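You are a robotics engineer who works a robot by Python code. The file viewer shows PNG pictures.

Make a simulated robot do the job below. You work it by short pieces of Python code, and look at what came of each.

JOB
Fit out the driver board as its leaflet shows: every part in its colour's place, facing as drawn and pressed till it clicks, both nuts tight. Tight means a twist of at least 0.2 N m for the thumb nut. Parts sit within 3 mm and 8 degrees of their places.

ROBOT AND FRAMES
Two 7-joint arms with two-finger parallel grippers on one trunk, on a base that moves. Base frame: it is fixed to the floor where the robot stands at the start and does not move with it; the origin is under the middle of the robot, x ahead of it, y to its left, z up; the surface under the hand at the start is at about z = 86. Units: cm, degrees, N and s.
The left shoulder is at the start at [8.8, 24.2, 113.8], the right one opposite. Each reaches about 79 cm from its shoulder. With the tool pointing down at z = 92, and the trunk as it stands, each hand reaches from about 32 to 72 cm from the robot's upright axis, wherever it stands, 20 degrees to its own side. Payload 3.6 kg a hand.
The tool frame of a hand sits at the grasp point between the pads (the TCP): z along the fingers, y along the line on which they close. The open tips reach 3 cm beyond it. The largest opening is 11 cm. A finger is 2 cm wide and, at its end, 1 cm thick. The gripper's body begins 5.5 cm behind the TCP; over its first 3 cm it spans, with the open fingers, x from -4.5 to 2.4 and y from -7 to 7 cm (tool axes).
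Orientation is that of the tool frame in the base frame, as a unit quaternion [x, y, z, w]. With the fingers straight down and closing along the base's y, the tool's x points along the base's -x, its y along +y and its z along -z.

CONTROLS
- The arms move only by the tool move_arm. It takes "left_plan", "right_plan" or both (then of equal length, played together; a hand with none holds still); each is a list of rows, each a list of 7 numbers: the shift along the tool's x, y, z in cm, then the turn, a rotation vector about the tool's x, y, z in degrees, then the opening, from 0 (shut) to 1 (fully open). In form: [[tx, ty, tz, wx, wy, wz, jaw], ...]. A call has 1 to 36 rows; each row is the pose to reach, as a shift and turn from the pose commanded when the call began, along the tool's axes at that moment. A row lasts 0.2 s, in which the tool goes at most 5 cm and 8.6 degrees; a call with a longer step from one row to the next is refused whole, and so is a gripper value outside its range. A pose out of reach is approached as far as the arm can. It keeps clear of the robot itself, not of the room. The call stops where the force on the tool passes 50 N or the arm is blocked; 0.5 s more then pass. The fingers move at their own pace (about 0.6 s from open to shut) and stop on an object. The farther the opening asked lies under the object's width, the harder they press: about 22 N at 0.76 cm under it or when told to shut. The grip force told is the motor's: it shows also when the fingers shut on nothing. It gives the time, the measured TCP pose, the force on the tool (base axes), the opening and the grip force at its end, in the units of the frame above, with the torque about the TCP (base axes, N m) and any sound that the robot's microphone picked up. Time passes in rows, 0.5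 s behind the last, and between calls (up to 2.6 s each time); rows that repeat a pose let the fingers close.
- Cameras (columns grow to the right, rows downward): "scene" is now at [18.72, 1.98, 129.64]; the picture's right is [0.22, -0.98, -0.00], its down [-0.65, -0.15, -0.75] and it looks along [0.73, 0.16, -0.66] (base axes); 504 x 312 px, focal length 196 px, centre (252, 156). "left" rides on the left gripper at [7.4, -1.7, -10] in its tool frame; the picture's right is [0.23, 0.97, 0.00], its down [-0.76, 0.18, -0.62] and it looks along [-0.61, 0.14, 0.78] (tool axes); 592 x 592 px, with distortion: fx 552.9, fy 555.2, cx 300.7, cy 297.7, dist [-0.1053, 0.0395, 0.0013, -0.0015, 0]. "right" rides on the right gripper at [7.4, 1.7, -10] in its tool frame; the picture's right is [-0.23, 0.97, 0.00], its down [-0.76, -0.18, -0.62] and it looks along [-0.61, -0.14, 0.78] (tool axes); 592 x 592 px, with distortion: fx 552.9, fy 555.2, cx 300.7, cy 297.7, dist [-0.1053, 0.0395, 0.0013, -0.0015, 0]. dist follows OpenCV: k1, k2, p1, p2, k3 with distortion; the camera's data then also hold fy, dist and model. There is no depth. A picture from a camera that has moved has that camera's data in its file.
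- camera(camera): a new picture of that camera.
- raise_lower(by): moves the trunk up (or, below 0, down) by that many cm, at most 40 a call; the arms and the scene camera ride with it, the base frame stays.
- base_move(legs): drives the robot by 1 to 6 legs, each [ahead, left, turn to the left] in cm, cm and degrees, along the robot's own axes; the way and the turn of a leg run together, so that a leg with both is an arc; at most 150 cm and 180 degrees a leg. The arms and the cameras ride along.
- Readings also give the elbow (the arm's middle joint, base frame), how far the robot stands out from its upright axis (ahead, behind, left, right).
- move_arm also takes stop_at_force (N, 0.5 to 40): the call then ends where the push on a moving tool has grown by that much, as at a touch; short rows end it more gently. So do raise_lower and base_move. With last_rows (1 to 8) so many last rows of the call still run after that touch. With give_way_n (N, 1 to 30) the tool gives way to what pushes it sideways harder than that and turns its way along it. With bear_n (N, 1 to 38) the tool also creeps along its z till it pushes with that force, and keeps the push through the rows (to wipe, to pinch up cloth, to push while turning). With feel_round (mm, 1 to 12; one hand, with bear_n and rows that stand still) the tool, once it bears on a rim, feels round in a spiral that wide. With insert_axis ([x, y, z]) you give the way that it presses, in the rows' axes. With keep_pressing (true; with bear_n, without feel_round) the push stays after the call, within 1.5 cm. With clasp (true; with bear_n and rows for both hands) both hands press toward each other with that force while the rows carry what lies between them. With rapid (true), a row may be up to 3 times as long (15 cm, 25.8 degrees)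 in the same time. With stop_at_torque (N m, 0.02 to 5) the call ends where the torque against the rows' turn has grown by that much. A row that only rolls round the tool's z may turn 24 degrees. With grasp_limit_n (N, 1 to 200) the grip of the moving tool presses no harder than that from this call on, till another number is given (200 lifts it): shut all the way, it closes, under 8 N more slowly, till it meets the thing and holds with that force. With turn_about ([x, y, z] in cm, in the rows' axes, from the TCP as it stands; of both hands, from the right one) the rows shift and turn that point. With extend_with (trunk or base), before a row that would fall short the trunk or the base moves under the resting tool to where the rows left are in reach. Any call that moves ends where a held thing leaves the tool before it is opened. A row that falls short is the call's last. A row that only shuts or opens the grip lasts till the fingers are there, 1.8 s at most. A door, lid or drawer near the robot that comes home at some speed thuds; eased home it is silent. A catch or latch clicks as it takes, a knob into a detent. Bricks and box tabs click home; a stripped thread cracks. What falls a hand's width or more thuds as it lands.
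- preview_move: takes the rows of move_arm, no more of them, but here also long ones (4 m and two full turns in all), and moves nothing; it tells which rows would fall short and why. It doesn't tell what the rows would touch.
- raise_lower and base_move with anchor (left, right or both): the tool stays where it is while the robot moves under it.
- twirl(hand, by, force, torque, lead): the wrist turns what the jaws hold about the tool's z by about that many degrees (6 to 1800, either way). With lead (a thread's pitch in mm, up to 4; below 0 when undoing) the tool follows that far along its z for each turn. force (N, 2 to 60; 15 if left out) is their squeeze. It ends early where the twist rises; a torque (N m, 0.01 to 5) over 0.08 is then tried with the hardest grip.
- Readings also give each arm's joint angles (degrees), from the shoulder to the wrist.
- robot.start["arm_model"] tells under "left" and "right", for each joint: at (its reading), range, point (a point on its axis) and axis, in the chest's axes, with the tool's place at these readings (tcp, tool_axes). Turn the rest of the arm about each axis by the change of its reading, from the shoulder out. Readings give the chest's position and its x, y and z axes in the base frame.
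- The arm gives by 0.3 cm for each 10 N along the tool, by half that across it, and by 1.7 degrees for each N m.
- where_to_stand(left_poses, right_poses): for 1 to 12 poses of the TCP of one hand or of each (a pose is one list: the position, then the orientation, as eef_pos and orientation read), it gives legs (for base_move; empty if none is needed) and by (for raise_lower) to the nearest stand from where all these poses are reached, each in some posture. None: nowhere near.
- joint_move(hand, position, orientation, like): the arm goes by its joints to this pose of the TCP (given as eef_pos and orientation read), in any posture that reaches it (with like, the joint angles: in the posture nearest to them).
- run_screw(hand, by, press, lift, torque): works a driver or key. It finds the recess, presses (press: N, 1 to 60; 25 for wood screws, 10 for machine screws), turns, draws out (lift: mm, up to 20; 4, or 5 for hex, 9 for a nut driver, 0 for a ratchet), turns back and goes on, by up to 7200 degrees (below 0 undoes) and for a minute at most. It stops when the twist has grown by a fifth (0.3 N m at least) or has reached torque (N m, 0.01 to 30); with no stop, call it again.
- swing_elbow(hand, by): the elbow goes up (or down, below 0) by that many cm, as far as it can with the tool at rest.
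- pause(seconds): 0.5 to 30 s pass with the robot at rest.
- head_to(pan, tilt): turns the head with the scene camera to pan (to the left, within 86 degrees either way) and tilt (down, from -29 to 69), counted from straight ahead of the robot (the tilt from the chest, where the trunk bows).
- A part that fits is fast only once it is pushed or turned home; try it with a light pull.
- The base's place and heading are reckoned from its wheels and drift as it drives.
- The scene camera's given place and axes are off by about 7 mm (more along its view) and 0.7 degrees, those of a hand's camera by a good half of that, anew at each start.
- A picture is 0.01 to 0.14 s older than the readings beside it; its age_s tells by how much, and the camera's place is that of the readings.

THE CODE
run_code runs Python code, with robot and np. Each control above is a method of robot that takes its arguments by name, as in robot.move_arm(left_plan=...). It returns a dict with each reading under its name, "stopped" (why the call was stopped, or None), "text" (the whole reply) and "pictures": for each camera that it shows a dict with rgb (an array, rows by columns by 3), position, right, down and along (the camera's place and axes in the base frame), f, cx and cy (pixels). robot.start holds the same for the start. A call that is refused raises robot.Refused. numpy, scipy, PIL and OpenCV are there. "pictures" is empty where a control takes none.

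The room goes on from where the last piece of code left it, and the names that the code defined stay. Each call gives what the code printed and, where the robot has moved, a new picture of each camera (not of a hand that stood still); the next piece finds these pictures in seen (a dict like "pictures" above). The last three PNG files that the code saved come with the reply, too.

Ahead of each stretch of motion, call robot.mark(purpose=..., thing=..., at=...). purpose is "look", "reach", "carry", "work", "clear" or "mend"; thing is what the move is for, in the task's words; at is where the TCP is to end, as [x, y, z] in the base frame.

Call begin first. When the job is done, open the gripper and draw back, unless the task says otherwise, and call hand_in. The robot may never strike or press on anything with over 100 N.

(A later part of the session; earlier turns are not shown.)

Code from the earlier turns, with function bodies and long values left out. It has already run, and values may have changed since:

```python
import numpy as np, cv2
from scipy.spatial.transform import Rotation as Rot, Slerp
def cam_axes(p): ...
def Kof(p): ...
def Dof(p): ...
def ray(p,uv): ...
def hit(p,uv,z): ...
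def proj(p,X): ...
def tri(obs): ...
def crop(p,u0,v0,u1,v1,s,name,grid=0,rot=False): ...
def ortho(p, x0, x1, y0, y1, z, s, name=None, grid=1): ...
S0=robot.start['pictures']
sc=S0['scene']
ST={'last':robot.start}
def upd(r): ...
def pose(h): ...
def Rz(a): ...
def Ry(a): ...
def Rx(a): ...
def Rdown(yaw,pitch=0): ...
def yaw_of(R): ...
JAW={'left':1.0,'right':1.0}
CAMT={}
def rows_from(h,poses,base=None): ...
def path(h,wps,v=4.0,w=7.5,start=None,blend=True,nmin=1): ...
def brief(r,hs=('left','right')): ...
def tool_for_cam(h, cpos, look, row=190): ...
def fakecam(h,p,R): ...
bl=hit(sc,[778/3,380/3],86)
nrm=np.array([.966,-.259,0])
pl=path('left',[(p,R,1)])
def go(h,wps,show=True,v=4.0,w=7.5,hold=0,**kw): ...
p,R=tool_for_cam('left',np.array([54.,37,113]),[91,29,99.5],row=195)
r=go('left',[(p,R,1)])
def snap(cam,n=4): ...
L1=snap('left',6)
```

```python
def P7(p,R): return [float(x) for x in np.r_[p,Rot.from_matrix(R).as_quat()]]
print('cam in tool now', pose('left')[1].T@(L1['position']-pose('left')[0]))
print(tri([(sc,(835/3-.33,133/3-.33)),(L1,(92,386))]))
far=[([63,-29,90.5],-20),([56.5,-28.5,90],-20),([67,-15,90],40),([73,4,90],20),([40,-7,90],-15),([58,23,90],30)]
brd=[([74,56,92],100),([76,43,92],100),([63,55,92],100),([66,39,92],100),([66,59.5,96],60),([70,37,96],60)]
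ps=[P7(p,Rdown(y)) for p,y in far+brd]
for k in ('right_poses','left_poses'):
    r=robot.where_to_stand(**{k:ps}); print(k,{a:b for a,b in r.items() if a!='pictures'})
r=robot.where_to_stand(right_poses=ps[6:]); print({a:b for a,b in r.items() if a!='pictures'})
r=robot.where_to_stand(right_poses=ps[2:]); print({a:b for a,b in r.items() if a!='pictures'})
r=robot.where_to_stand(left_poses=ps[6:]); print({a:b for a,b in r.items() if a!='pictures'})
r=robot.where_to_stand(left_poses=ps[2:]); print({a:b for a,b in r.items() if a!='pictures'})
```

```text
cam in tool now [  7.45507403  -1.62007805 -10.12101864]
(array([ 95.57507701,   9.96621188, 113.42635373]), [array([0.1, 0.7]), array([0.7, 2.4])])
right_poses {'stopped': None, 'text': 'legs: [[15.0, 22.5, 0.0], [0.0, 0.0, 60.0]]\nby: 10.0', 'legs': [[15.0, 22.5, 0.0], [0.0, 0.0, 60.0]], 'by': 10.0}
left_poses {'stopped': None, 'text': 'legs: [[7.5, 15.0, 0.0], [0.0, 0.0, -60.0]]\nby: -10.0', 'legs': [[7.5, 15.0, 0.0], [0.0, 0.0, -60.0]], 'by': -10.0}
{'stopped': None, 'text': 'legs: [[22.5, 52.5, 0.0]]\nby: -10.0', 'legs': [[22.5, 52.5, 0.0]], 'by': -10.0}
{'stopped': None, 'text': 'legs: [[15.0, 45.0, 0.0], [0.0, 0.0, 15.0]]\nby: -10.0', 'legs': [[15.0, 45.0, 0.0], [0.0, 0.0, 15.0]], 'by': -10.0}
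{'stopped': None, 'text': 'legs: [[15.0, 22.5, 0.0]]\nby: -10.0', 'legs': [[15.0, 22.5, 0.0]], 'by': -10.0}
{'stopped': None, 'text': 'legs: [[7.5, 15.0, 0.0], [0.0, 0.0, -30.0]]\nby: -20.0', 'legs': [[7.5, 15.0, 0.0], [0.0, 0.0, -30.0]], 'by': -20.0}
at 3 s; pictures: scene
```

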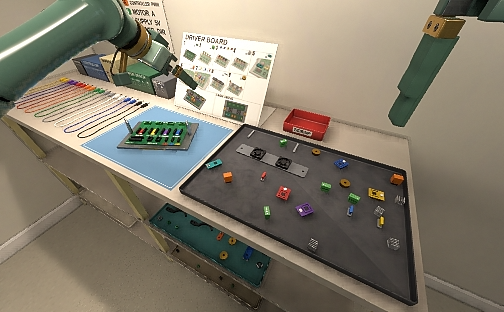

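```python
AM=robot.start['arm_model']
def fk(h,q,full=False):
    m=AM[h];R=np.eye(3);t=np.zeros(3);pts=[];axs=[]
    for i in range(7):
        a=np.array(m['axis'][i]);a=a/np.linalg.norm(a);c=np.array(m['point'][i])
        pts.append(R@c+t);axs.append(R@a)
        Ri=cv2.Rodrigues(a*np.radians(q[i]-m['at'][i]))[0]
        t=t+R@(c-Ri@c);R=R@Ri
    p=R@np.array(m['tcp'])+t;Rt=R@np.array(m['tool_axes']).T
    return (p,Rt,np.array(pts),np.array(axs)) if full else (p,Rt)
def chest(r=None):
    r=r or ST['last'];return np.array(r['chest position']),np.array(r['chest axes']).T
cp,cR=chest()
for h in ('left','right'):
    p,R=fk(h,ST['last'][h+'_joint angles']);print(cp+cR@p,ST['last'][h+'_eef_pos'],Rot.from_matrix((cR@R).T@pose(h)[1]).as_rotvec(degrees=True))
    pts=np.array(AM[h]['point']);print(np.linalg.norm(pts[3]-pts[1]),np.linalg.norm(pts[5]-pts[3]),np.linalg.norm(np.array(AM[h]['tcp'])-pts[5]))
print(robot.start['text'])
for q in ([0,0,0,0,0,0,0],[90,0,0,0,0,0,0],[90,90,0,0,0,0,0],[0,0,0,90,0,0,0],[0,0,0,0,0,90,0]):
    print(q,[x.round(1).tolist() for x in fk('right',q,True)[2][[1,3,5]]],fk('right',q)[0].round(1))
```

```text
[ 65.85902165  34.05719652 110.8109766 ] [66.01, 34.03, 110.79] [-0.04664836  0.15632004  0.01413252]
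31.337097823506248 28.952336693261906 19.001897273693487
[ 38.60916734 -13.99012034 121.55060275] [38.72, -14.04, 121.59] [-0.04180698  0.00407358  0.03695334]
31.32761082495759 28.94481127939859 18.998078850241672
t: 0.0
left_eef_pos: [47.0, 26.96, 115.3]
left_orientation: [0.0, 1.0, 0.0, -0.001]
left_ft_force: [-0.3, 0.2, -0.6]
left_moment: [0.02, -0.06, 0.05]
left_width: 11.01
left_finger_force: 0.1
left_joint angles: [134.7, 50.5, -97.3, 99.0, 163.2, -132.9, 99.3]
left_elbow: [27.15, 46.23, 125.88]
right_eef_pos: [38.69, -14.04, 121.57]
right_orientation: [0.0, 1.0, 0.0, -0.001]
right_ft_force: [-0.4, 0.0, -0.3]
right_moment: [0.0, 0.02, -0.01]
right_width: 11.01
right_finger_force: 0.1
right_joint angles: [142.3, 35.5, -89.1, 104.6, -98.2, 131.4, -153.4]
right_elbow: [29.19, -40.17, 131.89]
trunk travel left (down, up): [-25.5, 50.8]
robot x, y, heading: [-0.15, 0.2, -0.1]
stands out: [52.5, 27.0, 53.3, 46.0]
chest position: [6.9, 0.03, 114.1]
chest axes: [[0.9815, 0.0, -0.1915], [0.0, 1.0, -0.0001], [0.1915, 0.0001, 0.9815]]
head pan, tilt: [12.7, 41.5]
[0, 0, 0, 0, 0, 0, 0] [[1.9, -24.2, 0.0], [4.9, -24.2, -31.2], [2.0, -24.2, -60.0]] [  2.  -24.2 -79. ]
[90, 0, 0, 0, 0, 0, 0] [[1.9, -24.2, 0.0], [33.1, -24.2, 2.9], [61.9, -24.2, 0.0]] [ 80.9 -24.2   0.1]
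[90, 90, 0, 0, 0, 0, 0] [[1.9, -24.2, 0.0], [1.9, -55.4, 2.9], [1.9, -84.2, 0.0]] [   1.9 -103.2    0. ]
[0, 0, 0, 90, 0, 0, 0] [[1.9, -24.2, 0.0], [4.9, -24.2, -31.2], [33.7, -24.2, -34.1]] [ 52.7 -24.2 -34.1]
[0, 0, 0, 0, 0, 90, 0] [[1.9, -24.2, 0.0], [4.9, -24.2, -31.2], [2.0, -24.2, -60.0]] [ 18.4 -32.4 -64.7]
at 3 s; pictures: none, as the robot has not moved
```

```python
TR=np.array([95.6,10.0,113.4]); BR=np.array([84.0,13.9,86.3]); U=np.array([.259,.966,0])
print(proj(L1,[TR,BR,TR+41*U,BR+41*U]))
pA,RA=tool_for_cam('left',np.array([54.,44,113]),[95,39,97],row=150)
print(pA,proj(fakecam('left',pA,RA),[TR,BR,TR+41*U,BR+41*U,TR+37*U+(BR-TR)*.25]))
pB,RB=tool_for_cam('left',np.array([52.,42,112]),[89,34,86.5],row=235)
print(pB,proj(fakecam('left',pB,RB),[TR,BR,TR+41*U,BR+41*U,TR+37*U+(BR-TR)*.25,[76,43,88],[74,56,88],[63,55,88]]))
pB,RB=tool_for_cam('left',np.array([50.,42,112]),[91,38,86.5],row=80)
print(pB,proj(fakecam('left',pB,RB),[TR,BR,TR+41*U,BR+41*U,TR+37*U+(BR-TR)*.25,[76,43,88],[74,56,88],[63,55,88]]))
```

```text
[[ 93.25522826 388.13516093]
 [ 76.52951631   2.92928889]
 [564.84986837 386.55958411]
 [623.91912872  26.00455467]]
[ 66.26088674  42.35238063 111.28247074] [[-39.3850298  361.67306572]
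 [-76.2439045  -31.03238715]
 [429.03186633 362.68620216]
 [482.73172073  13.98216457]
 [398.65524591 284.63552136]]
[ 62.6286062   39.54715891 105.91639902] [[  30.02107408  593.95821492]
 [  50.79810209  230.07939887]
 [ 523.11654753  593.95306034]
 [ 535.5010134   243.45915963]
 [ 482.26126633  507.31184195]
 [ 404.37670794  116.14574577]
 [ 647.91734174   55.96049161]
 [ 723.4117953  -199.33268784]]
[ 62.14475531  40.66315904 109.40930998] [[  -8.90320903  412.15565291]
 [ -19.90754936   54.16682253]
 [ 432.45676233  412.47312038]
 [ 480.61848022   97.20380694]
 [ 404.66530344  340.16229406]
 [ 363.35071676  -43.17997177]
 [ 616.79091164  -84.41417489]
 [ 792.39823875 -451.76247239]]
at 3 s; pictures: none, as the robot has not moved
```

```python
pB,RB=tool_for_cam('left',np.array([50.,42,112]),[90,35,86.5],row=62)
print(pB,proj(fakecam('left',pB,RB),[TR,BR,TR+41*U,BR+41*U,TR+37*U+(BR-TR)*.25]))
robot.mark(purpose='look',thing='leaflet',at=list(map(float,pB)))
r=go('left',[(pB,RB,1)])
L2=snap('left',4)
crop(L2,0,0,592,420,2.5,'a.png',rot=True)
robot.mark(purpose='look',thing='room for the base at the bench',at=list(map(float,pB)))
r=upd(robot.head_to(pan=12.7,tilt=62))
SC2=snap('scene',2)
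crop(SC2,0,0,504,312,3,'b.png')
```

```text
[ 62.05995673  39.73594015 109.67075621] [[ 42.69070714 400.44281781]
 [ 24.42184941  52.98373188]
 [476.72208599 400.2084936 ]
 [523.72271128  77.24230261]
 [447.77622078 327.22229805]]
t=4.3 stop=None
 left pos [61.93, 39.97, 109.66] yaw -20.1 zax [ 0.666 -0.123 -0.736] F [0.6, 0.1, -0.2] M [-0.02, -0.05, -0.02] w 11.01 gf 0.1 q [94.5, 66.2, -63.3, 93.7, 100.7, -82.8, 27.0]
 left joints allow a turn about the tool's z of: [200.0, -140.0]
at 6 s; pictures: scene, left, a.png, b.png
```

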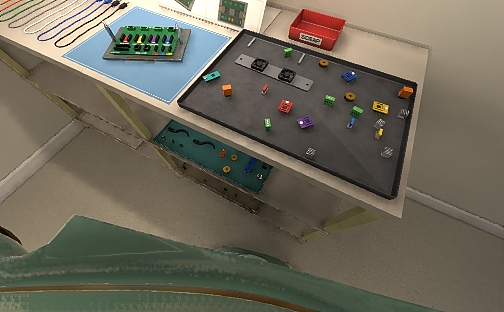

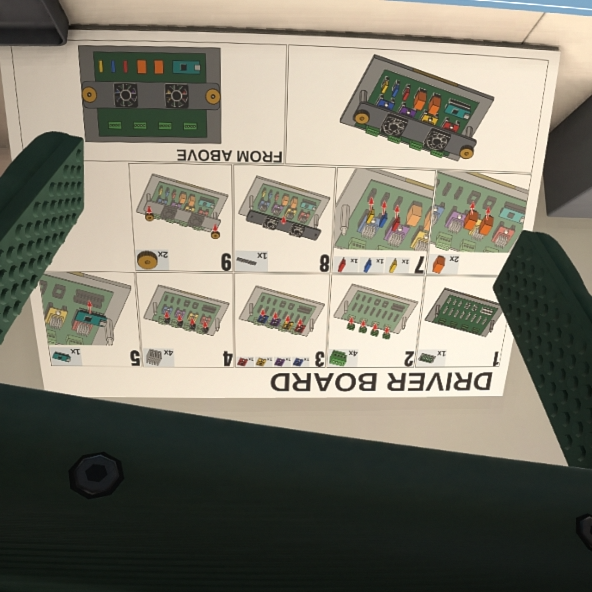

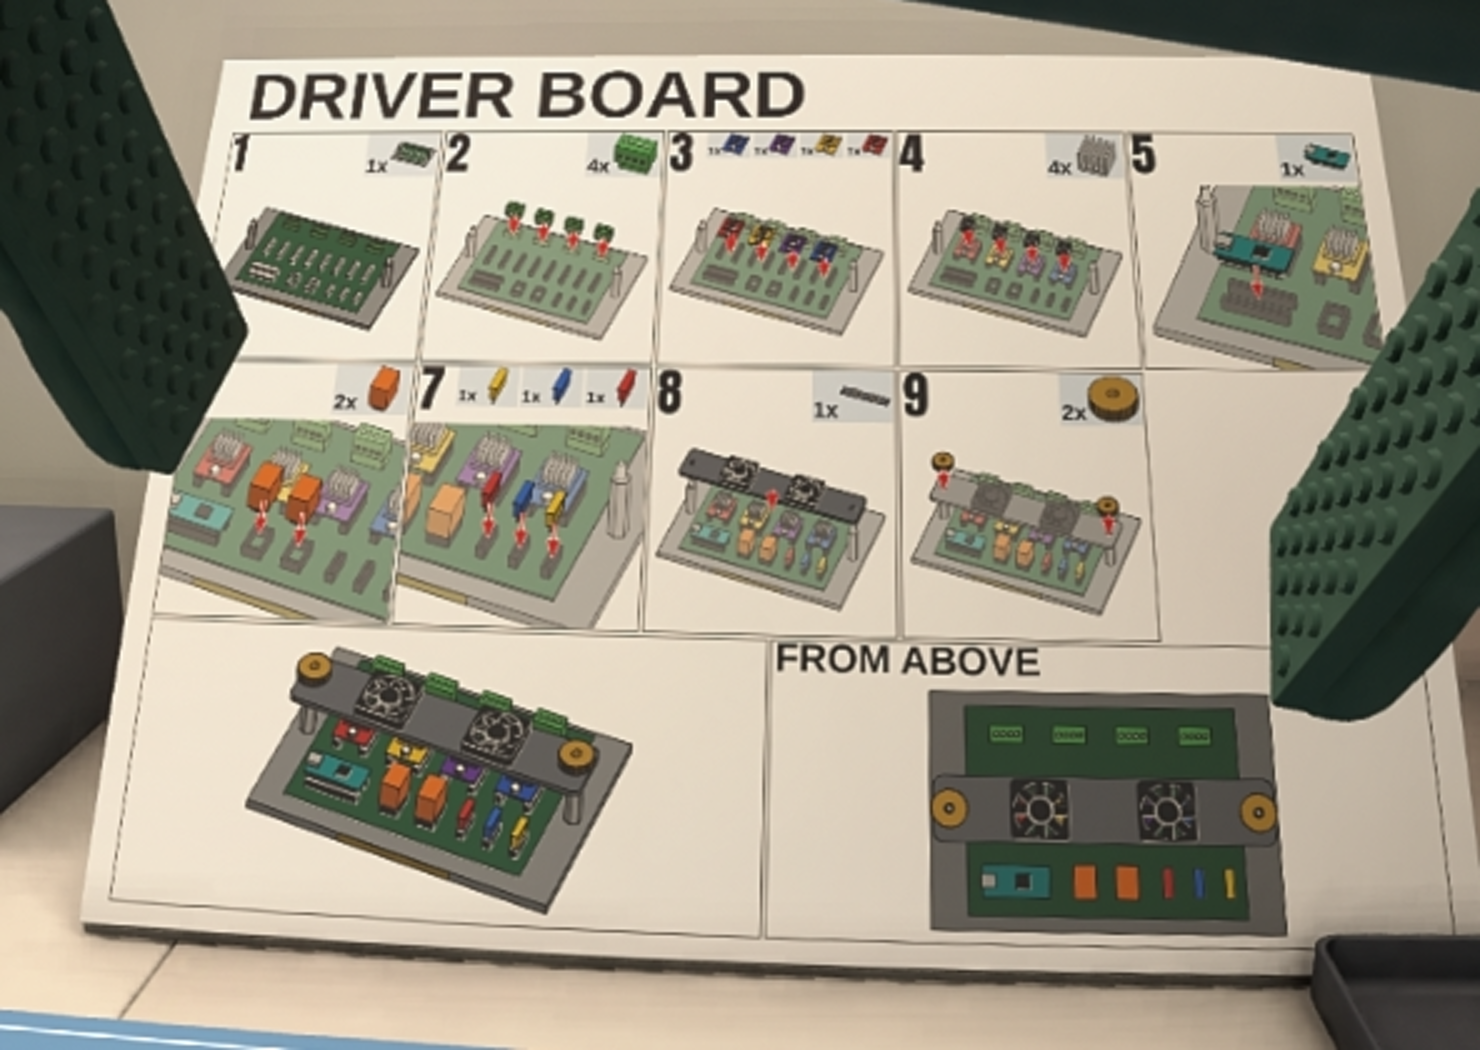

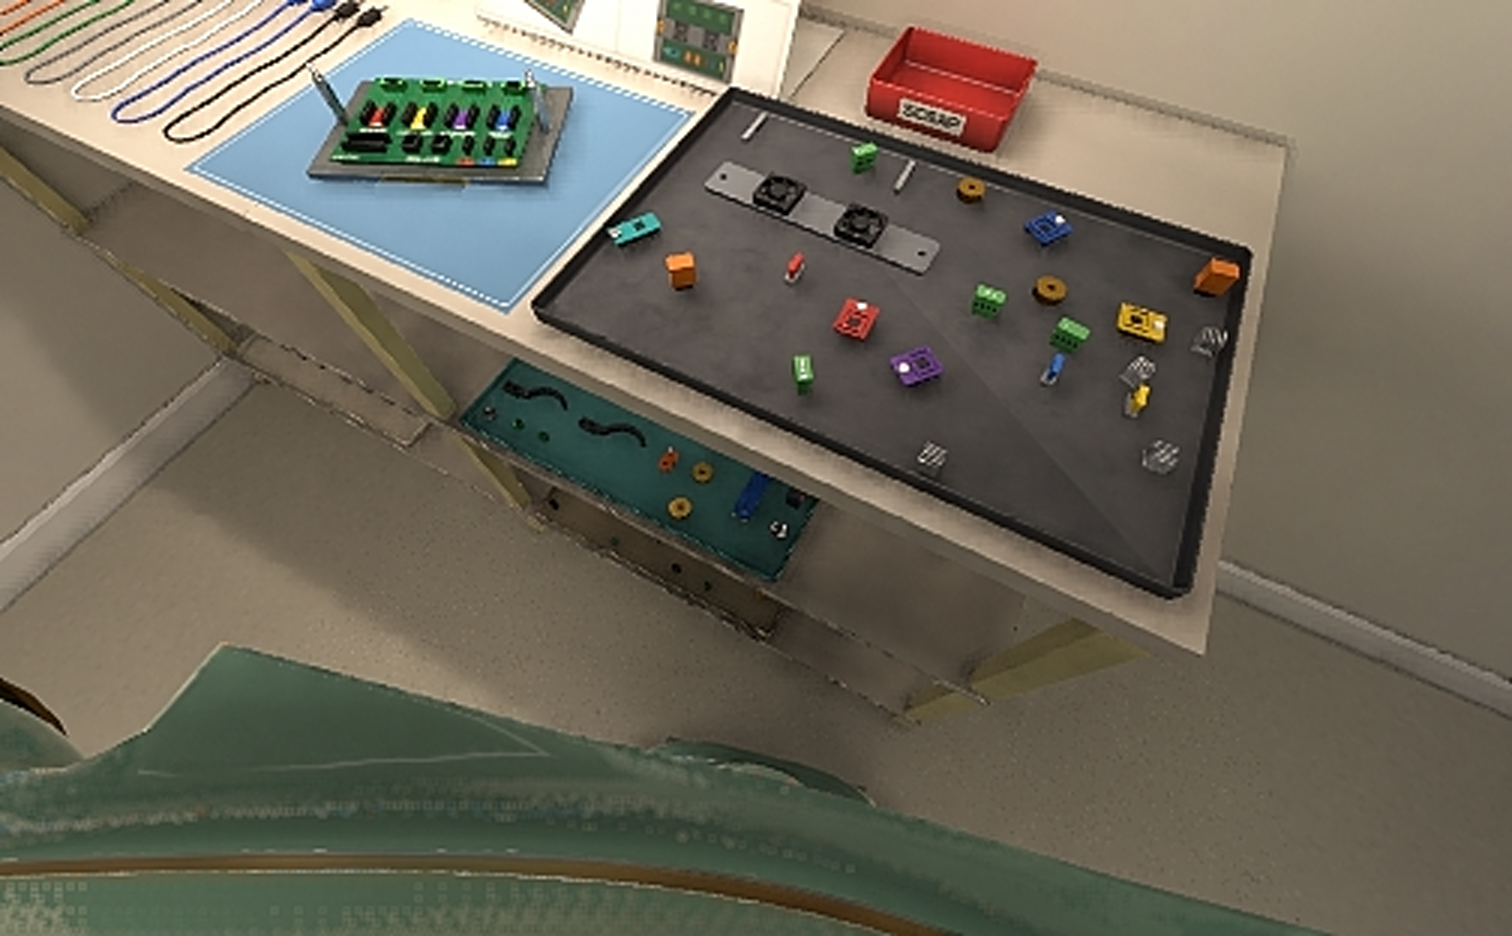

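```python
V=np.array([.966,-.259,0])
for z in (10,20,30,40):
    X=hit(SC2,np.array([[668,740],[740,748],[800,765],[850,785],[872,802]])/3,z);print(z,X[:,:2].round(1).tolist(),np.linalg.norm(X[:,:2],axis=1).round(1))
X=hit(SC2,np.array([[905,720],[535,525]])/3,0);print('legs',X,X@V,X@U)
X=hit(SC2,np.array([[1203,652],[700,440],[300,250],[0,105]])/3,86);print('edge',X,X@V,X@U)
from scipy.optimize import least_squares
def ik(h,p,R,q0,cp,cR,wreg=0.02):
    lo,hi=np.array(AM[h]['range']).T
    pc=cR.T@(np.array(p)-cp);Rc=cR.T@R;mid=(lo+hi)/2;half=(hi-lo)/2
    def f(q):
        a,b=fk(h,q)
        return np.r_[(a-pc)*3,np.degrees(cv2.Rodrigues(b.T@Rc)[0].ravel()),(q-q0)*0.002,((q-mid)/half)**5*0.3]
    s=least_squares(f,np.clip(q0,lo+.1,hi-.1),bounds=(lo,hi),max_nfev=60)
    return s.x,np.linalg.norm(s.fun[:6])
def stand(x,y,hd):
    cp,cR=chest(robot.start);return np.array([x,y,0])+Rz(hd)@cp,Rz(hd)@cR
for (u,v,hd) in [(40,5,30),(42,5,40),(40,5,45),(36,5,55)]:
    b=u*U+v*V;cp,cR=stand(b[0],b[1],hd)
    sh=cp+cR@np.array(AM['right']['point'][1]);shl=cp+cR@np.array(AM['left']['point'][1])
    print(u,v,hd,b.round(1),'sh',sh.round(1),shl.round(1),[round(float(np.linalg.norm(np.array(p)+[0,0,19]-sh)),1) for p,y in far+brd])
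```

```text
10 [[19.3, 18.4], [20.9, 5.4], [20.6, -5.6], [19.5, -14.7], [17.7, -18.7]] [26.7 21.6 21.3 24.4 25.8]
20 [[19.1, 16.9], [20.6, 5.1], [20.3, -5.0], [19.2, -13.3], [17.6, -17.0]] [25.5 21.2 20.9 23.3 24.5]
30 [[18.9, 15.5], [20.2, 4.8], [19.9, -4.4], [19.0, -11.9], [17.5, -15.3]] [24.4 20.7 20.4 22.4 23.2]
40 [[18.6, 14.1], [19.8, 4.4], [19.6, -3.7], [18.7, -10.5], [17.4, -13.5]] [23.3 20.3 19.9 21.5 22.1]
legs [[ 3.33725062e+01 -2.50361206e+01  1.42108547e-14]
 [ 5.63180614e+01  6.29430535e+01  1.42108547e-14]] [38.72219618 38.10099649] [-15.54141336  75.38936764]
edge [[ 30.59626941 -26.12731224  86.        ]
 [ 39.15820365  11.2014075   86.        ]
 [ 51.3733194   54.89060042  86.        ]
 [ 65.00624803 102.57270246  86.        ]] [36.32297012 34.92566018 35.40996104 36.22970566] [-17.31454984  20.96253439  66.33000973 115.92184881]
40 5 30 [15.2 37.3  0. ] sh [ 34.9  20.8 113.8] [ 10.7  62.7 113.7] [57.4, 54.1, 48.4, 41.9, 28.7, 23.7, 52.7, 46.8, 44.3, 36.1, 49.7, 38.7]
42 5 40 [15.7 39.3  0. ] sh [ 38.   26.4 113.8] [  6.9  63.5 113.7] [61.0, 58.2, 50.8, 41.9, 33.8, 20.9, 46.7, 41.6, 38.1, 30.8, 43.4, 33.8]
40 5 45 [15.2 37.3  0. ] sh [ 38.5  26.5 113.8] [  4.3  60.7 113.7] [60.8, 58.1, 50.6, 41.5, 33.9, 20.4, 46.3, 41.1, 37.7, 30.3, 43.0, 33.2]
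36 5 55 [14.2 33.5  0. ] sh [ 39.   26.8 113.8] [ -0.6  54.6 113.7] [60.9, 58.2, 50.6, 41.2, 34.2, 20.0, 45.7, 40.5, 37.1, 29.8, 42.4, 32.7]
at 6 s; pictures: none, as the robot has not moved
```

```python
robot.mark(purpose='look',thing='floor on the way to the stand',at=ST['last']['right_eef_pos'])
r=upd(robot.head_to(pan=65,tilt=55))
b=37*U+6*V;print(b)
```

```text
[15.379 34.188  0.   ]
at 7 s; pictures: scene
```

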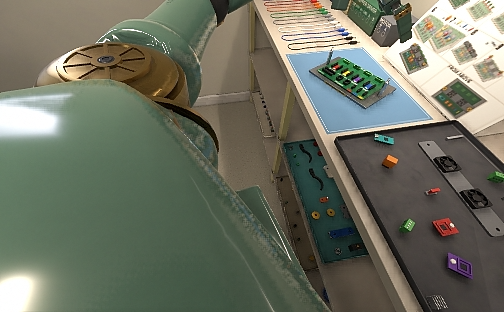

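```python
b=37*U+5.5*V
robot.mark(purpose='reach',thing='working stand between tray and driver board',at=[55.5,41.5,121.6])
r=upd(robot.base_move(legs=[[float(b[0]),float(b[1]),0],[0,0,30]]))
print(r['text'])
r=upd(robot.head_to(pan=-35,tilt=45))
R1=snap('right',4)
```

```text
t: 11.4
left_eef_pos: [48.87, 100.02, 109.75]
left_orientation: [-0.053, 0.93, 0.102, 0.348]
left_ft_force: [0.0, -0.6, 1.3]
left_moment: [-0.01, 0.02, -0.01]
left_width: 11.01
left_finger_force: 0.2
left_joint angles: [94.6, 66.2, -63.3, 93.8, 100.8, -82.9, 27.1]
left_elbow: [9.77, 91.29, 113.15]
right_eef_pos: [55.51, 41.7, 121.55]
right_orientation: [-0.257, 0.966, -0.001, -0.001]
right_ft_force: [-0.5, -0.1, 0.5]
right_moment: [-0.02, -0.02, 0.0]
right_width: 11.01
right_finger_force: 0.1
right_joint angles: [142.3, 35.5, -89.1, 104.6, -98.2, 131.5, -153.5]
right_elbow: [60.09, 14.36, 131.85]
trunk travel left (down, up): [-25.5, 50.8]
robot x, y, heading: [14.92, 34.67, 29.7]
stands out: [66.7, 32.7, 58.6, 45.9]
chest position: [21.04, 38.06, 114.16]
chest axes: [[0.8519, 0.4874, -0.1914], [-0.4967, 0.8679, -0.0004], [0.166, 0.0954, 0.9815]]
head pan, tilt: [65.0, 54.9]
at 14 s; pictures: scene, right, left
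```

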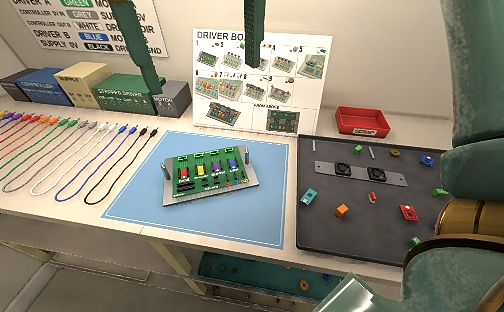

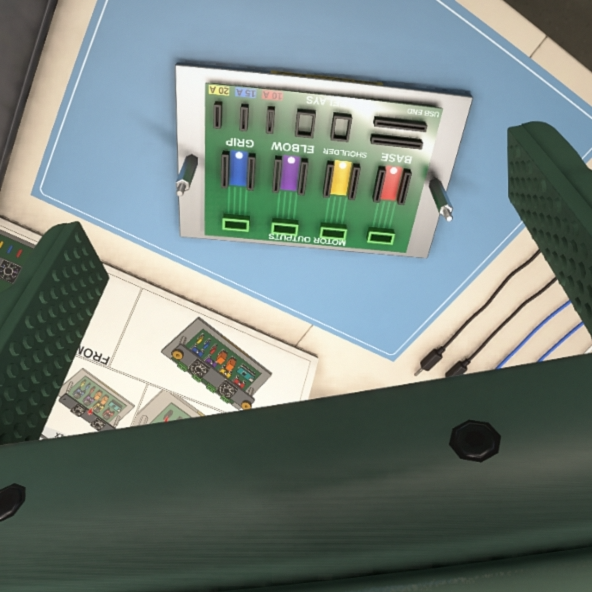

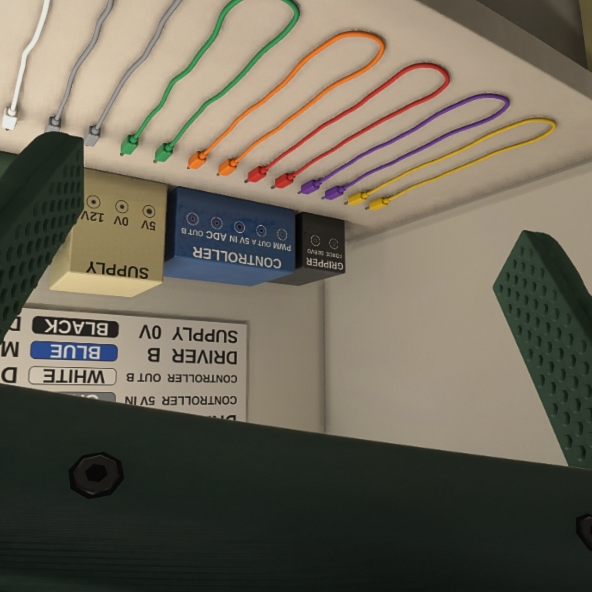

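```python
R1=snap('right',8)
R1['tcp']=pose('right')
crop(R1,165,55,480,270,4.8,'a.png',grid=20)
ortho(R1,57,82,32,64,87.2,45,'b.png',2)
print(pose('right')[1].T@(R1['position']-pose('right')[0]))
```

```text
[  7.44288028   1.6408241  -10.04414901]
at 14 s; pictures: a.png, b.png
```

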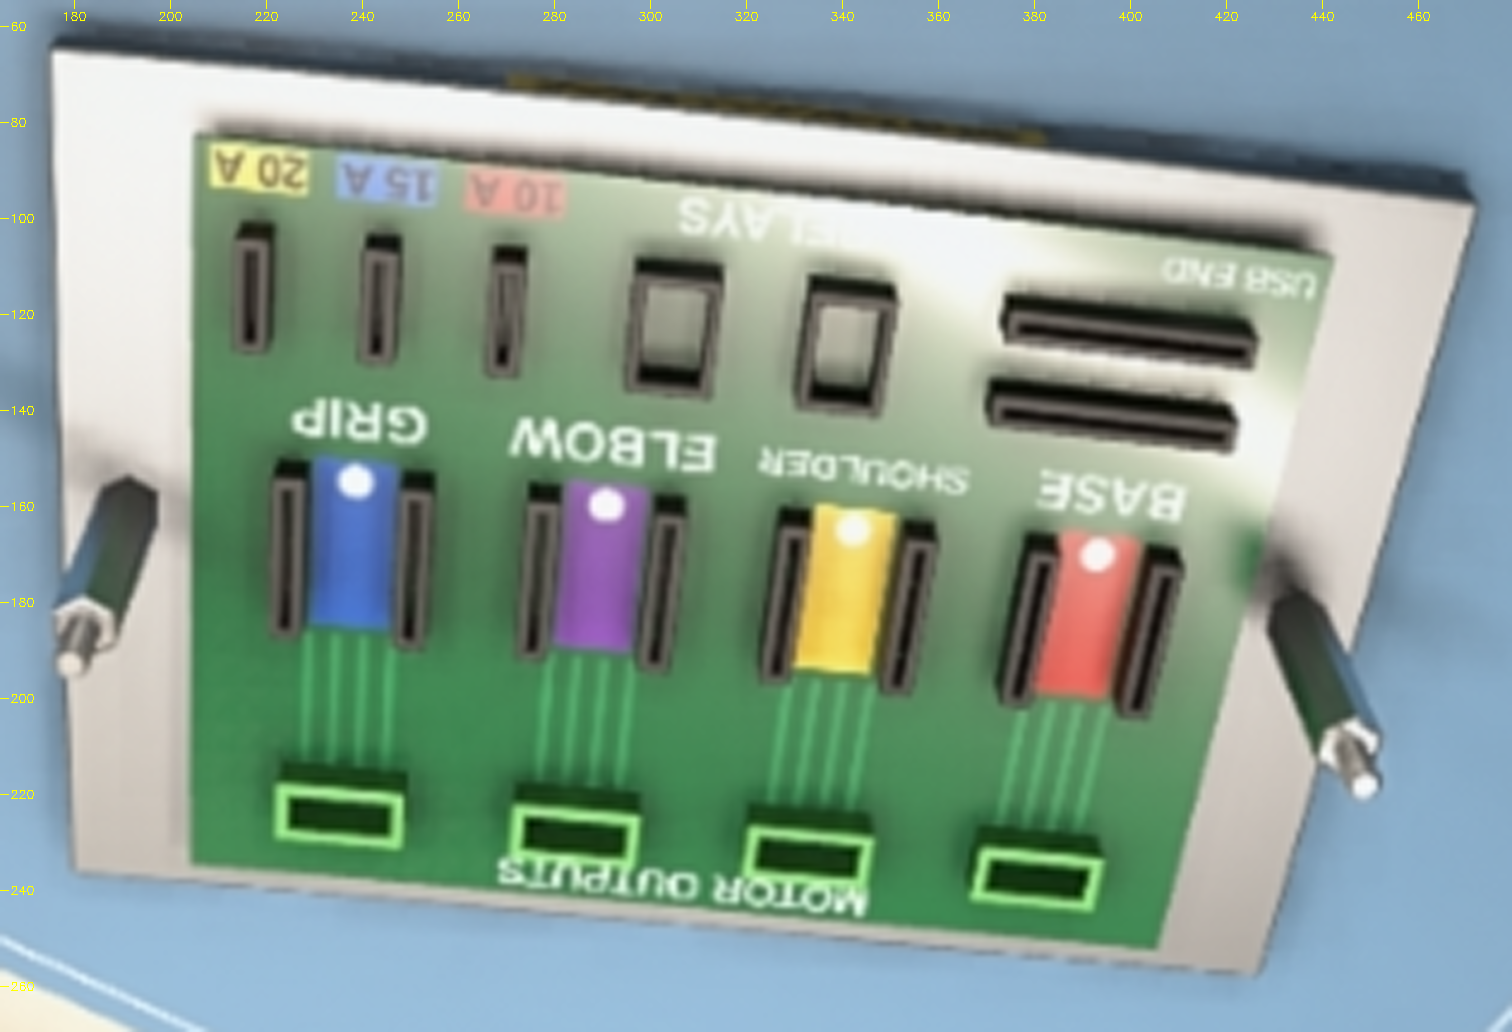

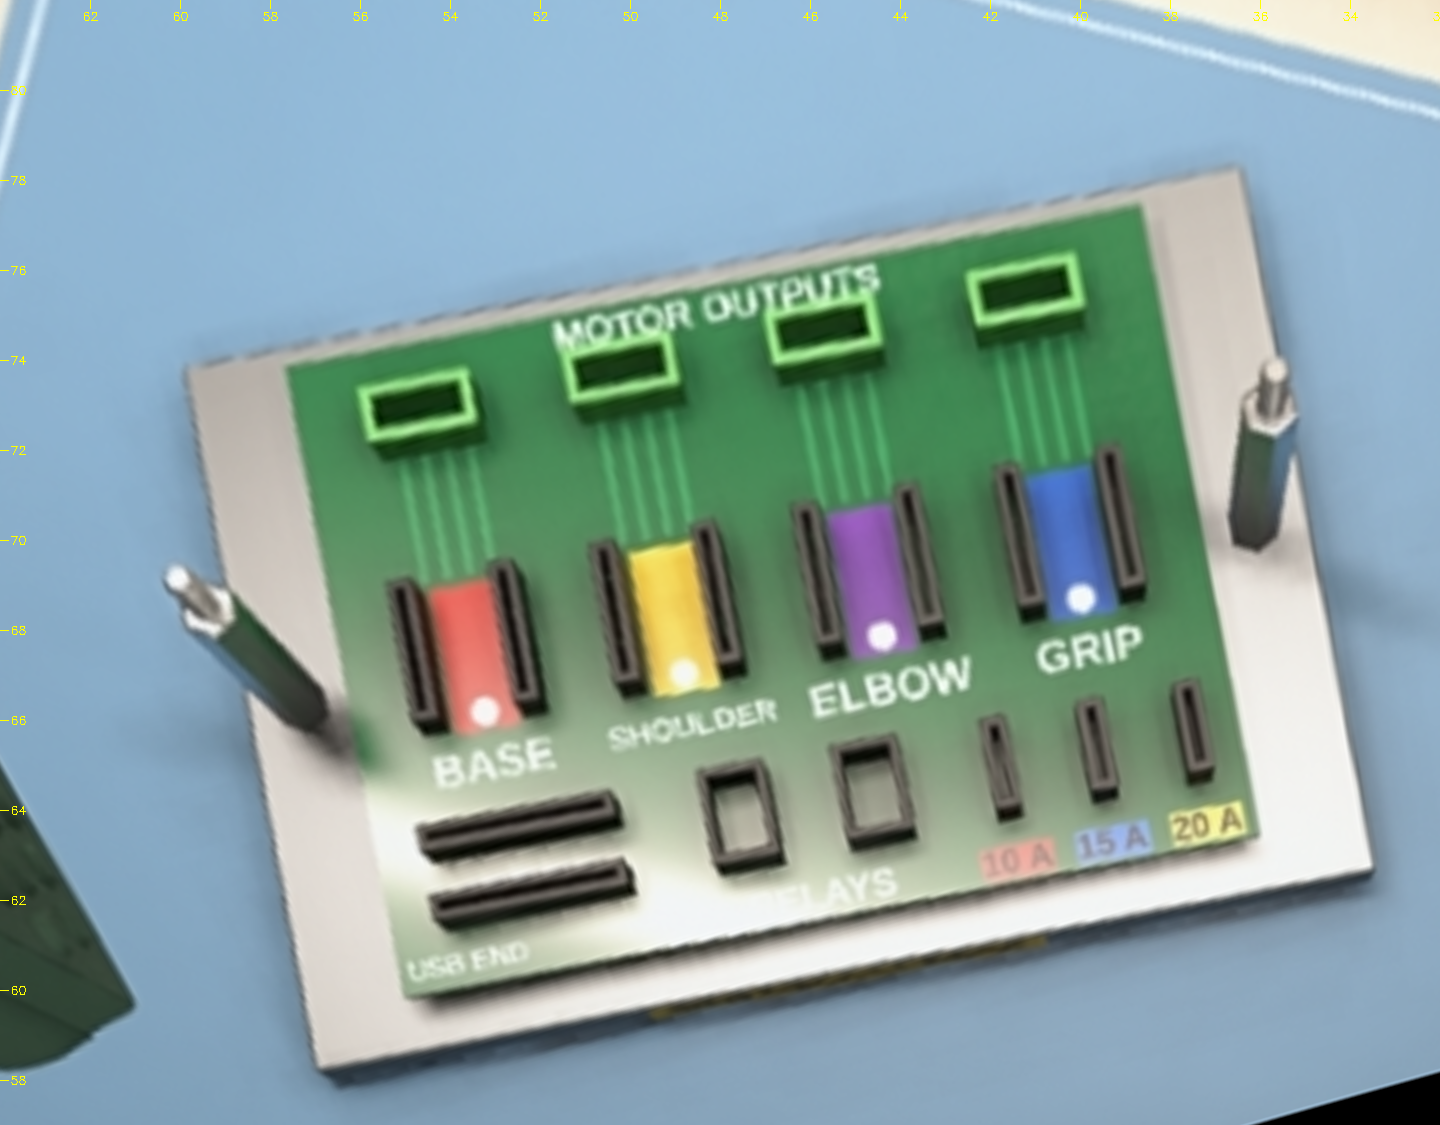

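```python
cp,cR=chest()
q0=np.array(ST['last']['right_joint angles'])
def track(h,pl,q,verbose=False):
    out=[]
    for p,R,j in pl:
        q,e=ik(h,p,R,q,cp,cR);out.append((q,e))
    return out
for name,p,y in [('T1',[72.4,54.5,91],10),('T1',[72.4,54.5,91],-79),('T4',[75,41,91],-79),('MCU',[62.3,52.4,91],-79),('G1',[71.5,3,90],-60),('G4',[44,3.5,90],-70),('relay',[62,-30.5,90],-100),('hs',[39,-8.5,90],-100)]:
    pl=path('right',[(np.array(p)+[0,0,10],Rdown(y),1),(p,Rdown(y),1)],v=8,w=20,blend=False)
    q,e=track('right',pl,q0)[-1]
    el=cp+cR@fk('right',q,True)[2][3]
    r=robot.preview_move(right_plan=rows_from('right',pl))
    print(name,y,q.round(0),round(e,2),el.round(0),r['text'][:200])
```

```text
T1 10 [ 106.   18. -106.   70. -108.   93. -138.] 0.0 [ 65.  27. 116.] every row is in reach
T1 -79 [ 104.   18. -102.   70. -113.   96.  -50.] 0.0 [ 65.  27. 115.] every row is in reach
T4 -79 [ 104.   42. -102.   90. -117.   97.  -53.] 0.0 [ 66.  14. 115.] every row is in reach
MCU -79 [ 100.   24.  -96.   97. -123.  101.  -30.] 0.0 [ 65.  24. 113.] every row is in reach
G1 -60 [  79.  103.  -82.  108. -116.   91. -112.] 0.0 [ 47. -11. 116.] every row is in reach
G4 -70 [  12.  143.  -87.  144.  -19.   10. -154.] 13.55 [ 45.  -1. 137.] right hand would fall short: row 3, 4, 5, 6, 7 (row 3: joint 4 at its end (1 is at the shoulder); short by 3.6 cm and 8.0 degrees; the last pose is in reach with the trunk moved by 15.0 cm; with exten
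relay -100 [  78.  115. -101.   55.  -88.   84. -139.] 0.0 [ 41. -13. 117.] right hand would fall short: row 4, 5, 6, 7, 8, 9, 10, 11 (row 4: joint 1, 6 at its end (1 is at the shoulder); short by 5.3 cm and 9.0 degrees; another posture of the arm reaches the last pose; with 
hs -100 [  27.  147. -115.  138.  -14.    8. -151.] 0.03 [ 37.  -3. 137.] right hand would fall short: row 3, 4, 5, 6, 7, 8, 9 (row 3: joint 4 at its end (1 is at the shoulder); short by 0.9 cm and 2.0 degrees; another posture of the arm reaches the last pose; with extend_w
at 14 s; pictures: scene
```

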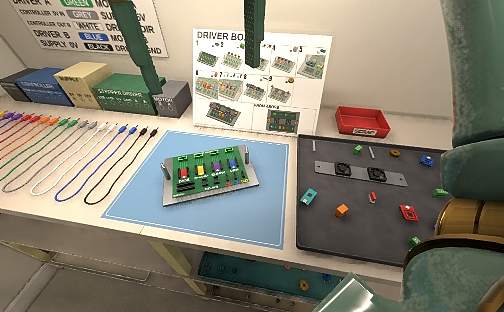

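```python
SC3=snap('scene',3)
ortho(SC3,35,85,-20,65,86.8,15,'a.png',5)
ps=[P7(p,Rdown(y)) for p,y in [([62,-30,90],-100),([55.5,-29.5,90],-100),([66,-16,90],-50),([44,3.5,90],-70),([44,3.5,98],-70),([39,-8.5,90],-100),([39,-8.5,98],-100),([50.5,0,98],-100),([52,15,98],-60),([72.4,54.5,91],-79),([65.5,57,96],-79),([72.4,54.5,97],-79)]]
r=robot.where_to_stand(right_poses=ps); print(r['text'])
for p in ps:
    r=robot.where_to_stand(right_poses=[p]); print(p[:3],r['text'].replace('\n',' '))
```

```text
legs: None
by: None
[62.0, -30.0, 90.0] legs: [[-7.5, -7.5, 0.0]] by: 0.0
[55.5, -29.5, 90.0] legs: [[-7.5, -7.5, 0.0]] by: 0.0
[66.0, -16.0, 90.0] legs: [] by: 0.0
[44.0, 3.5, 90.0] legs: [[0.0, 7.5, 0.0]] by: 0.0
[44.0, 3.5, 98.0] legs: [[0.0, 7.5, 0.0]] by: 0.0
[39.0, -8.5, 90.0] legs: [] by: 0.0
[39.0, -8.5, 98.0] legs: [] by: 0.0
[50.5, 0.0, 98.0] legs: [] by: 0.0
[52.0, 15.0, 98.0] legs: [[-7.5, 0.0, 0.0]] by: 0.0
[72.4, 54.5, 91.0] legs: [] by: -20.0
[65.5, 57.0, 96.0] legs: [] by: -10.0
[72.4, 54.5, 97.0] legs: [[0.0, 0.0, 15.0]] by: 0.0
at 14 s; pictures: scene, a.png
```

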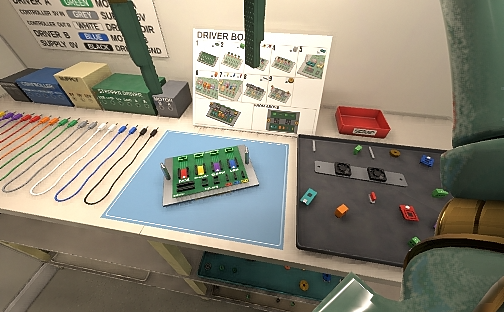

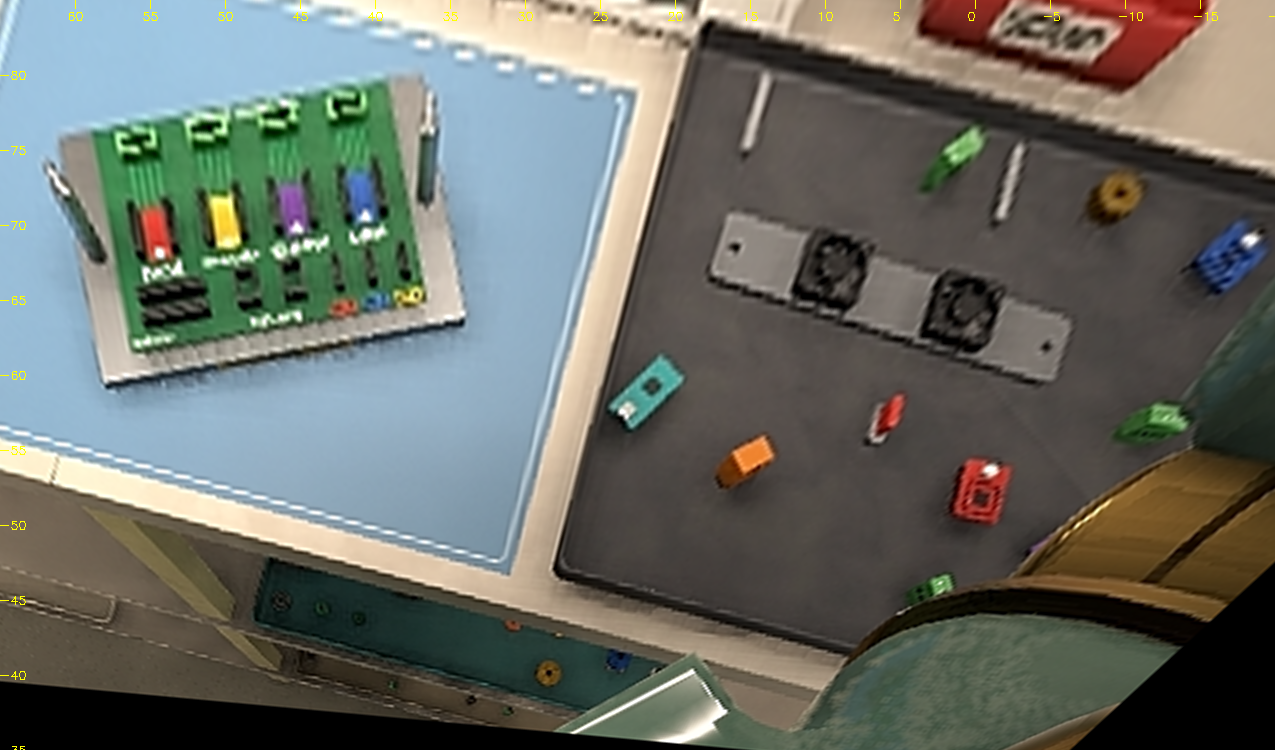

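```python
CH=[(0,chest())]
robot.mark(purpose='reach',thing='green terminal block',at=ST['last']['right_eef_pos'])
r=upd(robot.raise_lower(by=17,anchor='both'))
print(r['text'])
CH.append((17,chest()))
cp,cR=chest()
print(cp+cR@np.array(AM['right']['point'][1]),cp+cR@np.array(AM['left']['point'][1]))
```

```text
t: 16.8
left_eef_pos: [49.02, 99.87, 109.58]
left_orientation: [-0.053, 0.93, 0.102, 0.348]
left_ft_force: [0.5, -0.7, 1.4]
left_moment: [0.0, -0.02, -0.02]
left_width: 11.01
left_finger_force: 0.0
left_joint angles: [71.0, 59.5, -70.8, 81.9, 83.7, -54.2, 15.7]
left_elbow: [8.55, 88.25, 124.9]
right_eef_pos: [55.47, 41.68, 121.48]
right_orientation: [-0.257, 0.966, -0.001, -0.001]
right_ft_force: [0.2, -0.1, -0.8]
right_moment: [0.01, 0.02, 0.01]
right_width: 11.01
right_finger_force: 0.0
right_joint angles: [114.1, 38.3, -96.4, 115.0, -107.2, 108.3, -139.1]
right_elbow: [60.36, 13.06, 140.0]
trunk travel left (down, up): [-42.5, 33.8]
robot x, y, heading: [14.92, 34.67, 29.6]
stands out: [66.7, 32.7, 56.4, 47.6]
chest position: [16.79, 35.65, 131.26]
chest axes: [[0.8667, 0.4953, -0.059], [-0.4962, 0.8682, 0.0], [0.0512, 0.0293, 0.9983]]
head pan, tilt: [-35.0, 45.0]
[ 30.461871  15.613439 131.166096] [  6.475563  57.582227 131.166096]
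at 17 s; pictures: scene
```

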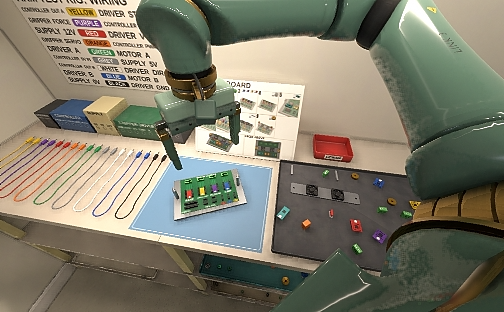

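```python
pO,RO=tool_for_cam('left',np.array([39.,68,105]),[67.5,46.5,88.5],row=150)
print(pO,RO.round(2))
plL=path('left',[(pO,RO,1.0)])
print(len(plL),robot.preview_move(left_plan=rows_from('left',plL))['text'])
wp=[([64,34,110],Rdown(-30),.8),([62,14,102],Rdown(-95),.6),([50,2,95.5],Rdown(-150),.45),([44.1,2.9,94.5],Rdown(-162),.4)]
pl=path('right',wp)
print(len(pl),robot.preview_move(right_plan=rows_from('right',pl))['text'])
for q,e in track('right',pl,np.array(ST['last']['right_joint angles']))[::3]: print(q.round(0),round(e,2),(cp+cR@fk('right',q,True)[2][3]).round(0))
```

```text
[ 48.67756655  60.50989506 102.50261465] [[-0.45  0.72  0.53]
 [ 0.62  0.67 -0.4 ]
 [-0.65  0.15 -0.75]]
12 every row is in reach
28 right hand would fall short: row 26, 27, 28 (row 26: joint 5, 7 at its end (1 is at the shoulder); short by 0.9 cm and 100.0 degrees; another posture of the arm reaches the last pose; with extend_with the robot looks for a place from which the rows are in reach)
[ 116.   38. -100.  115. -105.  105. -136.] 0.0 [ 60.  13. 141.]
[ 111.   45. -103.  116. -110.  102. -119.] 0.0 [ 60.  10. 138.]
[ 105.   50. -103.  114. -116.  100. -103.] 0.0 [ 60.   7. 135.]
[  99.   58. -103.  115. -120.   98.  -86.] 0.0 [ 59.   4. 132.]
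[  96.   70. -104.  121. -124.   95.  -68.] 0.0 [ 56.  -2. 131.]
[  91.   82. -104.  124. -127.   91.  -53.] 0.0 [ 52.  -7. 130.]
[  68.   93.  -89.  127. -128.   83.  -36.] 0.0 [ 47. -11. 131.]
[  46.  103.  -82.  132. -128.   66.   -8.] 0.0 [ 44. -13. 134.]
[  33.  109.  -86.  134. -133.   47.   23.] 0.0 [ 42. -13. 138.]
[  50.  111. -113.  141. -154.   49.   49.] 0.01 [ 39. -14. 136.]
at 17 s; pictures: scene
```

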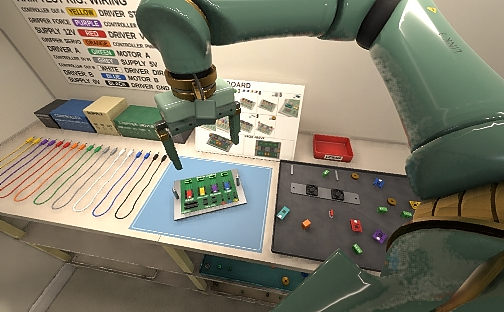

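```python
def pv(h,wps,start=None,**kw):
    pl=path(h,wps,**kw)
    if len(pl)>36: pl=[pl[i] for i in np.linspace(0,len(pl)-1,36).round().astype(int)]
    t=robot.preview_move(**{h+'_plan':rows_from(h,pl)})['text'];print(len(pl),t[:260]);return t.startswith('every')
G4=np.array([44.1,2.9,0])
for via in ([50,2,95.5],[54,8,96],[50,-4,96],[52,4,93.5]):
  for zz in (94.5,93.5):
    print(via,zz,end=' ')
    pv('right',[([64,34,110],Rdown(-30),.8),([62,14,102],Rdown(-95),.6),(via,Rdown(-150),.45),(G4+[0,0,zz],Rdown(-162),.4),(G4+[0,0,90],Rdown(-162),.4)])
pv('right',[([64,34,110],Rdown(-10),.8),([62,14,102],Rdown(-45),.6),([50,2,95.5],Rdown(-72),.45),(G4+[0,0,94],Rdown(-72),.4),(G4+[0,0,90],Rdown(-72),.4)])
```

```text
[50, 2, 95.5] 94.5 29 right hand would fall short: row 26, 27, 28, 29 (row 26: joint 5, 7 at its end (1 is at the shoulder); short by 1.0 cm and 101.0 degrees; another posture of the arm reaches the last pose; with extend_with the robot looks for a place from which the rows are in 
[50, 2, 95.5] 93.5 29 right hand would fall short: row 26, 27, 28, 29 (row 26: joint 5, 7 at its end (1 is at the shoulder); short by 0.9 cm and 100.0 degrees; another posture of the arm reaches the last pose; with extend_with the robot looks for a place from which the rows are in 
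[54, 8, 96] 94.5 30 right hand would fall short: row 26, 27, 28, 29, 30 (row 26: joint 5, 7 at its end (1 is at the shoulder); short by 1.0 cm and 85.0 degrees; another posture of the arm reaches the last pose; with extend_with the robot looks for a place from which the rows are 
[54, 8, 96] 93.5 30 right hand would fall short: row 26, 27, 28, 29, 30 (row 26: joint 5, 7 at its end (1 is at the shoulder); short by 0.9 cm and 85.0 degrees; another posture of the arm reaches the last pose; with extend_with the robot looks for a place from which the rows are 
[50, -4, 96] 94.5 30 right hand would fall short: row 26, 27, 28, 29, 30 (row 26: joint 5, 7 at its end (1 is at the shoulder); short by 0.9 cm and 103.0 degrees; another posture of the arm reaches the last pose; with extend_with the robot looks for a place from which the rows are
[50, -4, 96] 93.5 29 right hand would fall short: row 26, 27, 28, 29 (row 26: joint 5, 7 at its end (1 is at the shoulder); short by 1.1 cm and 103.0 degrees; another posture of the arm reaches the last pose; with extend_with the robot looks for a place from which the rows are in 
[52, 4, 93.5] 94.5 29 right hand would fall short: row 26, 27, 28, 29 (row 26: joint 5, 7 at its end (1 is at the shoulder); short by 1.0 cm and 100.0 degrees; another posture of the arm reaches the last pose; with extend_with the robot looks for a place from which the rows are in 
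[52, 4, 93.5] 93.5 29 right hand would fall short: row 26, 27, 28, 29 (row 26: joint 5, 7 at its end (1 is at the shoulder); short by 1.0 cm and 98.0 degrees; another posture of the arm reaches the last pose; with extend_with the robot looks for a place from which the rows are in r
20 every row is in reach
at 17 s; pictures: scene
```

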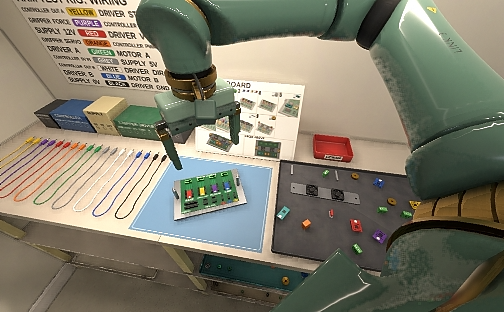

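```python
for y in (18,-10,-40,-72,-100,-130):
    print(y,end=' ')
    pv('right',[([64,34,110],Rdown(30+(y-30)*.3),.8),([62,14,102],Rdown(30+(y-30)*.65),.6),([50,2,95.5],Rdown(y),.45),(G4+[0,0,94],Rdown(y),.4),(G4+[0,0,90],Rdown(y),.4)])
print('through')
pv('right',[([64,34,110],Rdown(-10),.8),([62,14,102],Rdown(-45),.6),([50,2,95.5],Rdown(-72),.45),(G4+[0,0,94],Rdown(-72),.4),(G4+[0,0,90],Rdown(-72),.4),(G4+[0,0,94],Rdown(-72),.4),([60,10,98],Rdown(-40),.4),([75,41,98],Rdown(10),.4),([75,41,91],Rdown(10),.4)],v=5,w=8.5)
```

```text
18 19 every row is in reach
-10 19 every row is in reach
-40 19 every row is in reach
-72 19 every row is in reach
-100 22 every row is in reach
-130 26 every row is in reach
through
30 every row is in reach
at 17 s; pictures: scene
```

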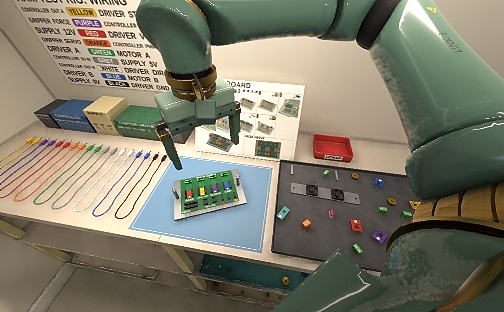

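```python
def pvl(h,wps,n=6):
    # long preview: coarse rows
    pl=path(h,wps,v=9,w=20,blend=False)
    if len(pl)>36: print('long',len(pl))
    pl=pl[:36]
    t=robot.preview_move(**{h+'_plan':rows_from(h,pl)})['text'];print(len(pl),t[:260]);return t.startswith('every')
y=18
a=[([64,34,110],Rdown(30+(y-30)*.3),.8),([62,14,102],Rdown(30+(y-30)*.65),.6),([50,2,95.5],Rdown(y),.45),(G4+[0,0,94],Rdown(y),.4),(G4+[0,0,90],Rdown(y),.4),(G4+[0,0,94],Rdown(y),.4)]
pvl('right',a+[([60,10,98],Rdown(-30),.4),([75,41,98],Rdown(-79),.4),([75,41,91],Rdown(-79),.4)])
pvl('right',a+[([60,10,98],Rdown(-30),.4),([75,41,98],Rdown(-79),.4),([73.3,50,91],Rdown(-79),.4),([73.3,50,98],Rdown(-79),.4),([65,10,98],Rdown(-90),.4),([55,-11,90],Rdown(-100),.4)])
```

```text
15 every row is in reach
24 every row is in reach
at 17 s; pictures: scene
```

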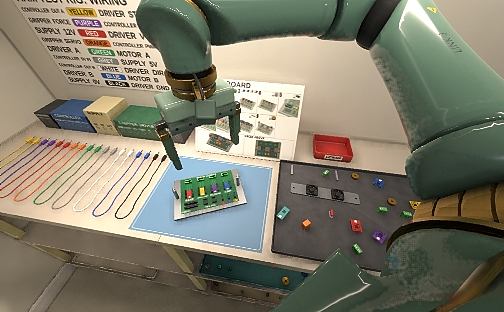

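```python
PICS={}
def shot(h,name,n=6):
    p=snap(h,n);p['tcp']=pose(h);p['w']=ST['last'][h+'_width'];p['h']=h;p['q']=ST['last'][h+'_joint angles'];p['chest']=chest();PICS[name]=p;return p
R1.update(w=11.01,h='right');PICS['R1']=R1
def go2(wl,wr,**kw):
    a=path('left',wl);b=path('right',wr);n=max(len(a),len(b))
    a=path('left',wl,nmin=n);b=path('right',wr,nmin=n)
    r=upd(robot.move_arm(left_plan=rows_from('left',a),right_plan=rows_from('right',b),**kw))
    JAW['left']=a[-1][2];JAW['right']=b[-1][2];brief(r);return r
robot.mark(purpose='reach',thing='green terminal block',at=[44.1,2.9,94.])
r=go2([(pO,RO,1.0)],[([62.5,39,104],Rdown(40),1.0)])
R2=shot('right','R2');O0=shot('left','O0')
crop(R2,0,0,592,420,2.6,'a.png',grid=20)
```

```text
t=20.2 stop=None
 left pos [48.34, 60.53, 102.46] yaw -46.9 zax [ 0.528 -0.4   -0.749] F [-0.2, -0.4, 0.7] M [-0.01, 0.0, 0.02] w 11.01 gf 0.1 q [62.1, 44.2, -80.4, 116.8, 75.6, -55.2, 7.3]
 right pos [62.4, 38.9, 104.27] yaw 39.9 zax [-0.002 -0.001 -1.   ] F [-0.4, 0.0, -0.5] M [0.0, 0.01, -0.01] w 11.01 gf 0.1 q [96.2, 43.1, -107.8, 107.5, -118.7, 88.3, -151.7]
 left joints allow a turn about the tool's z of: [270.0, -170.0]
 right joints allow a turn about the tool's z of: [350.0, -20.0]
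at 20 s; pictures: scene, right, left, a.png
```

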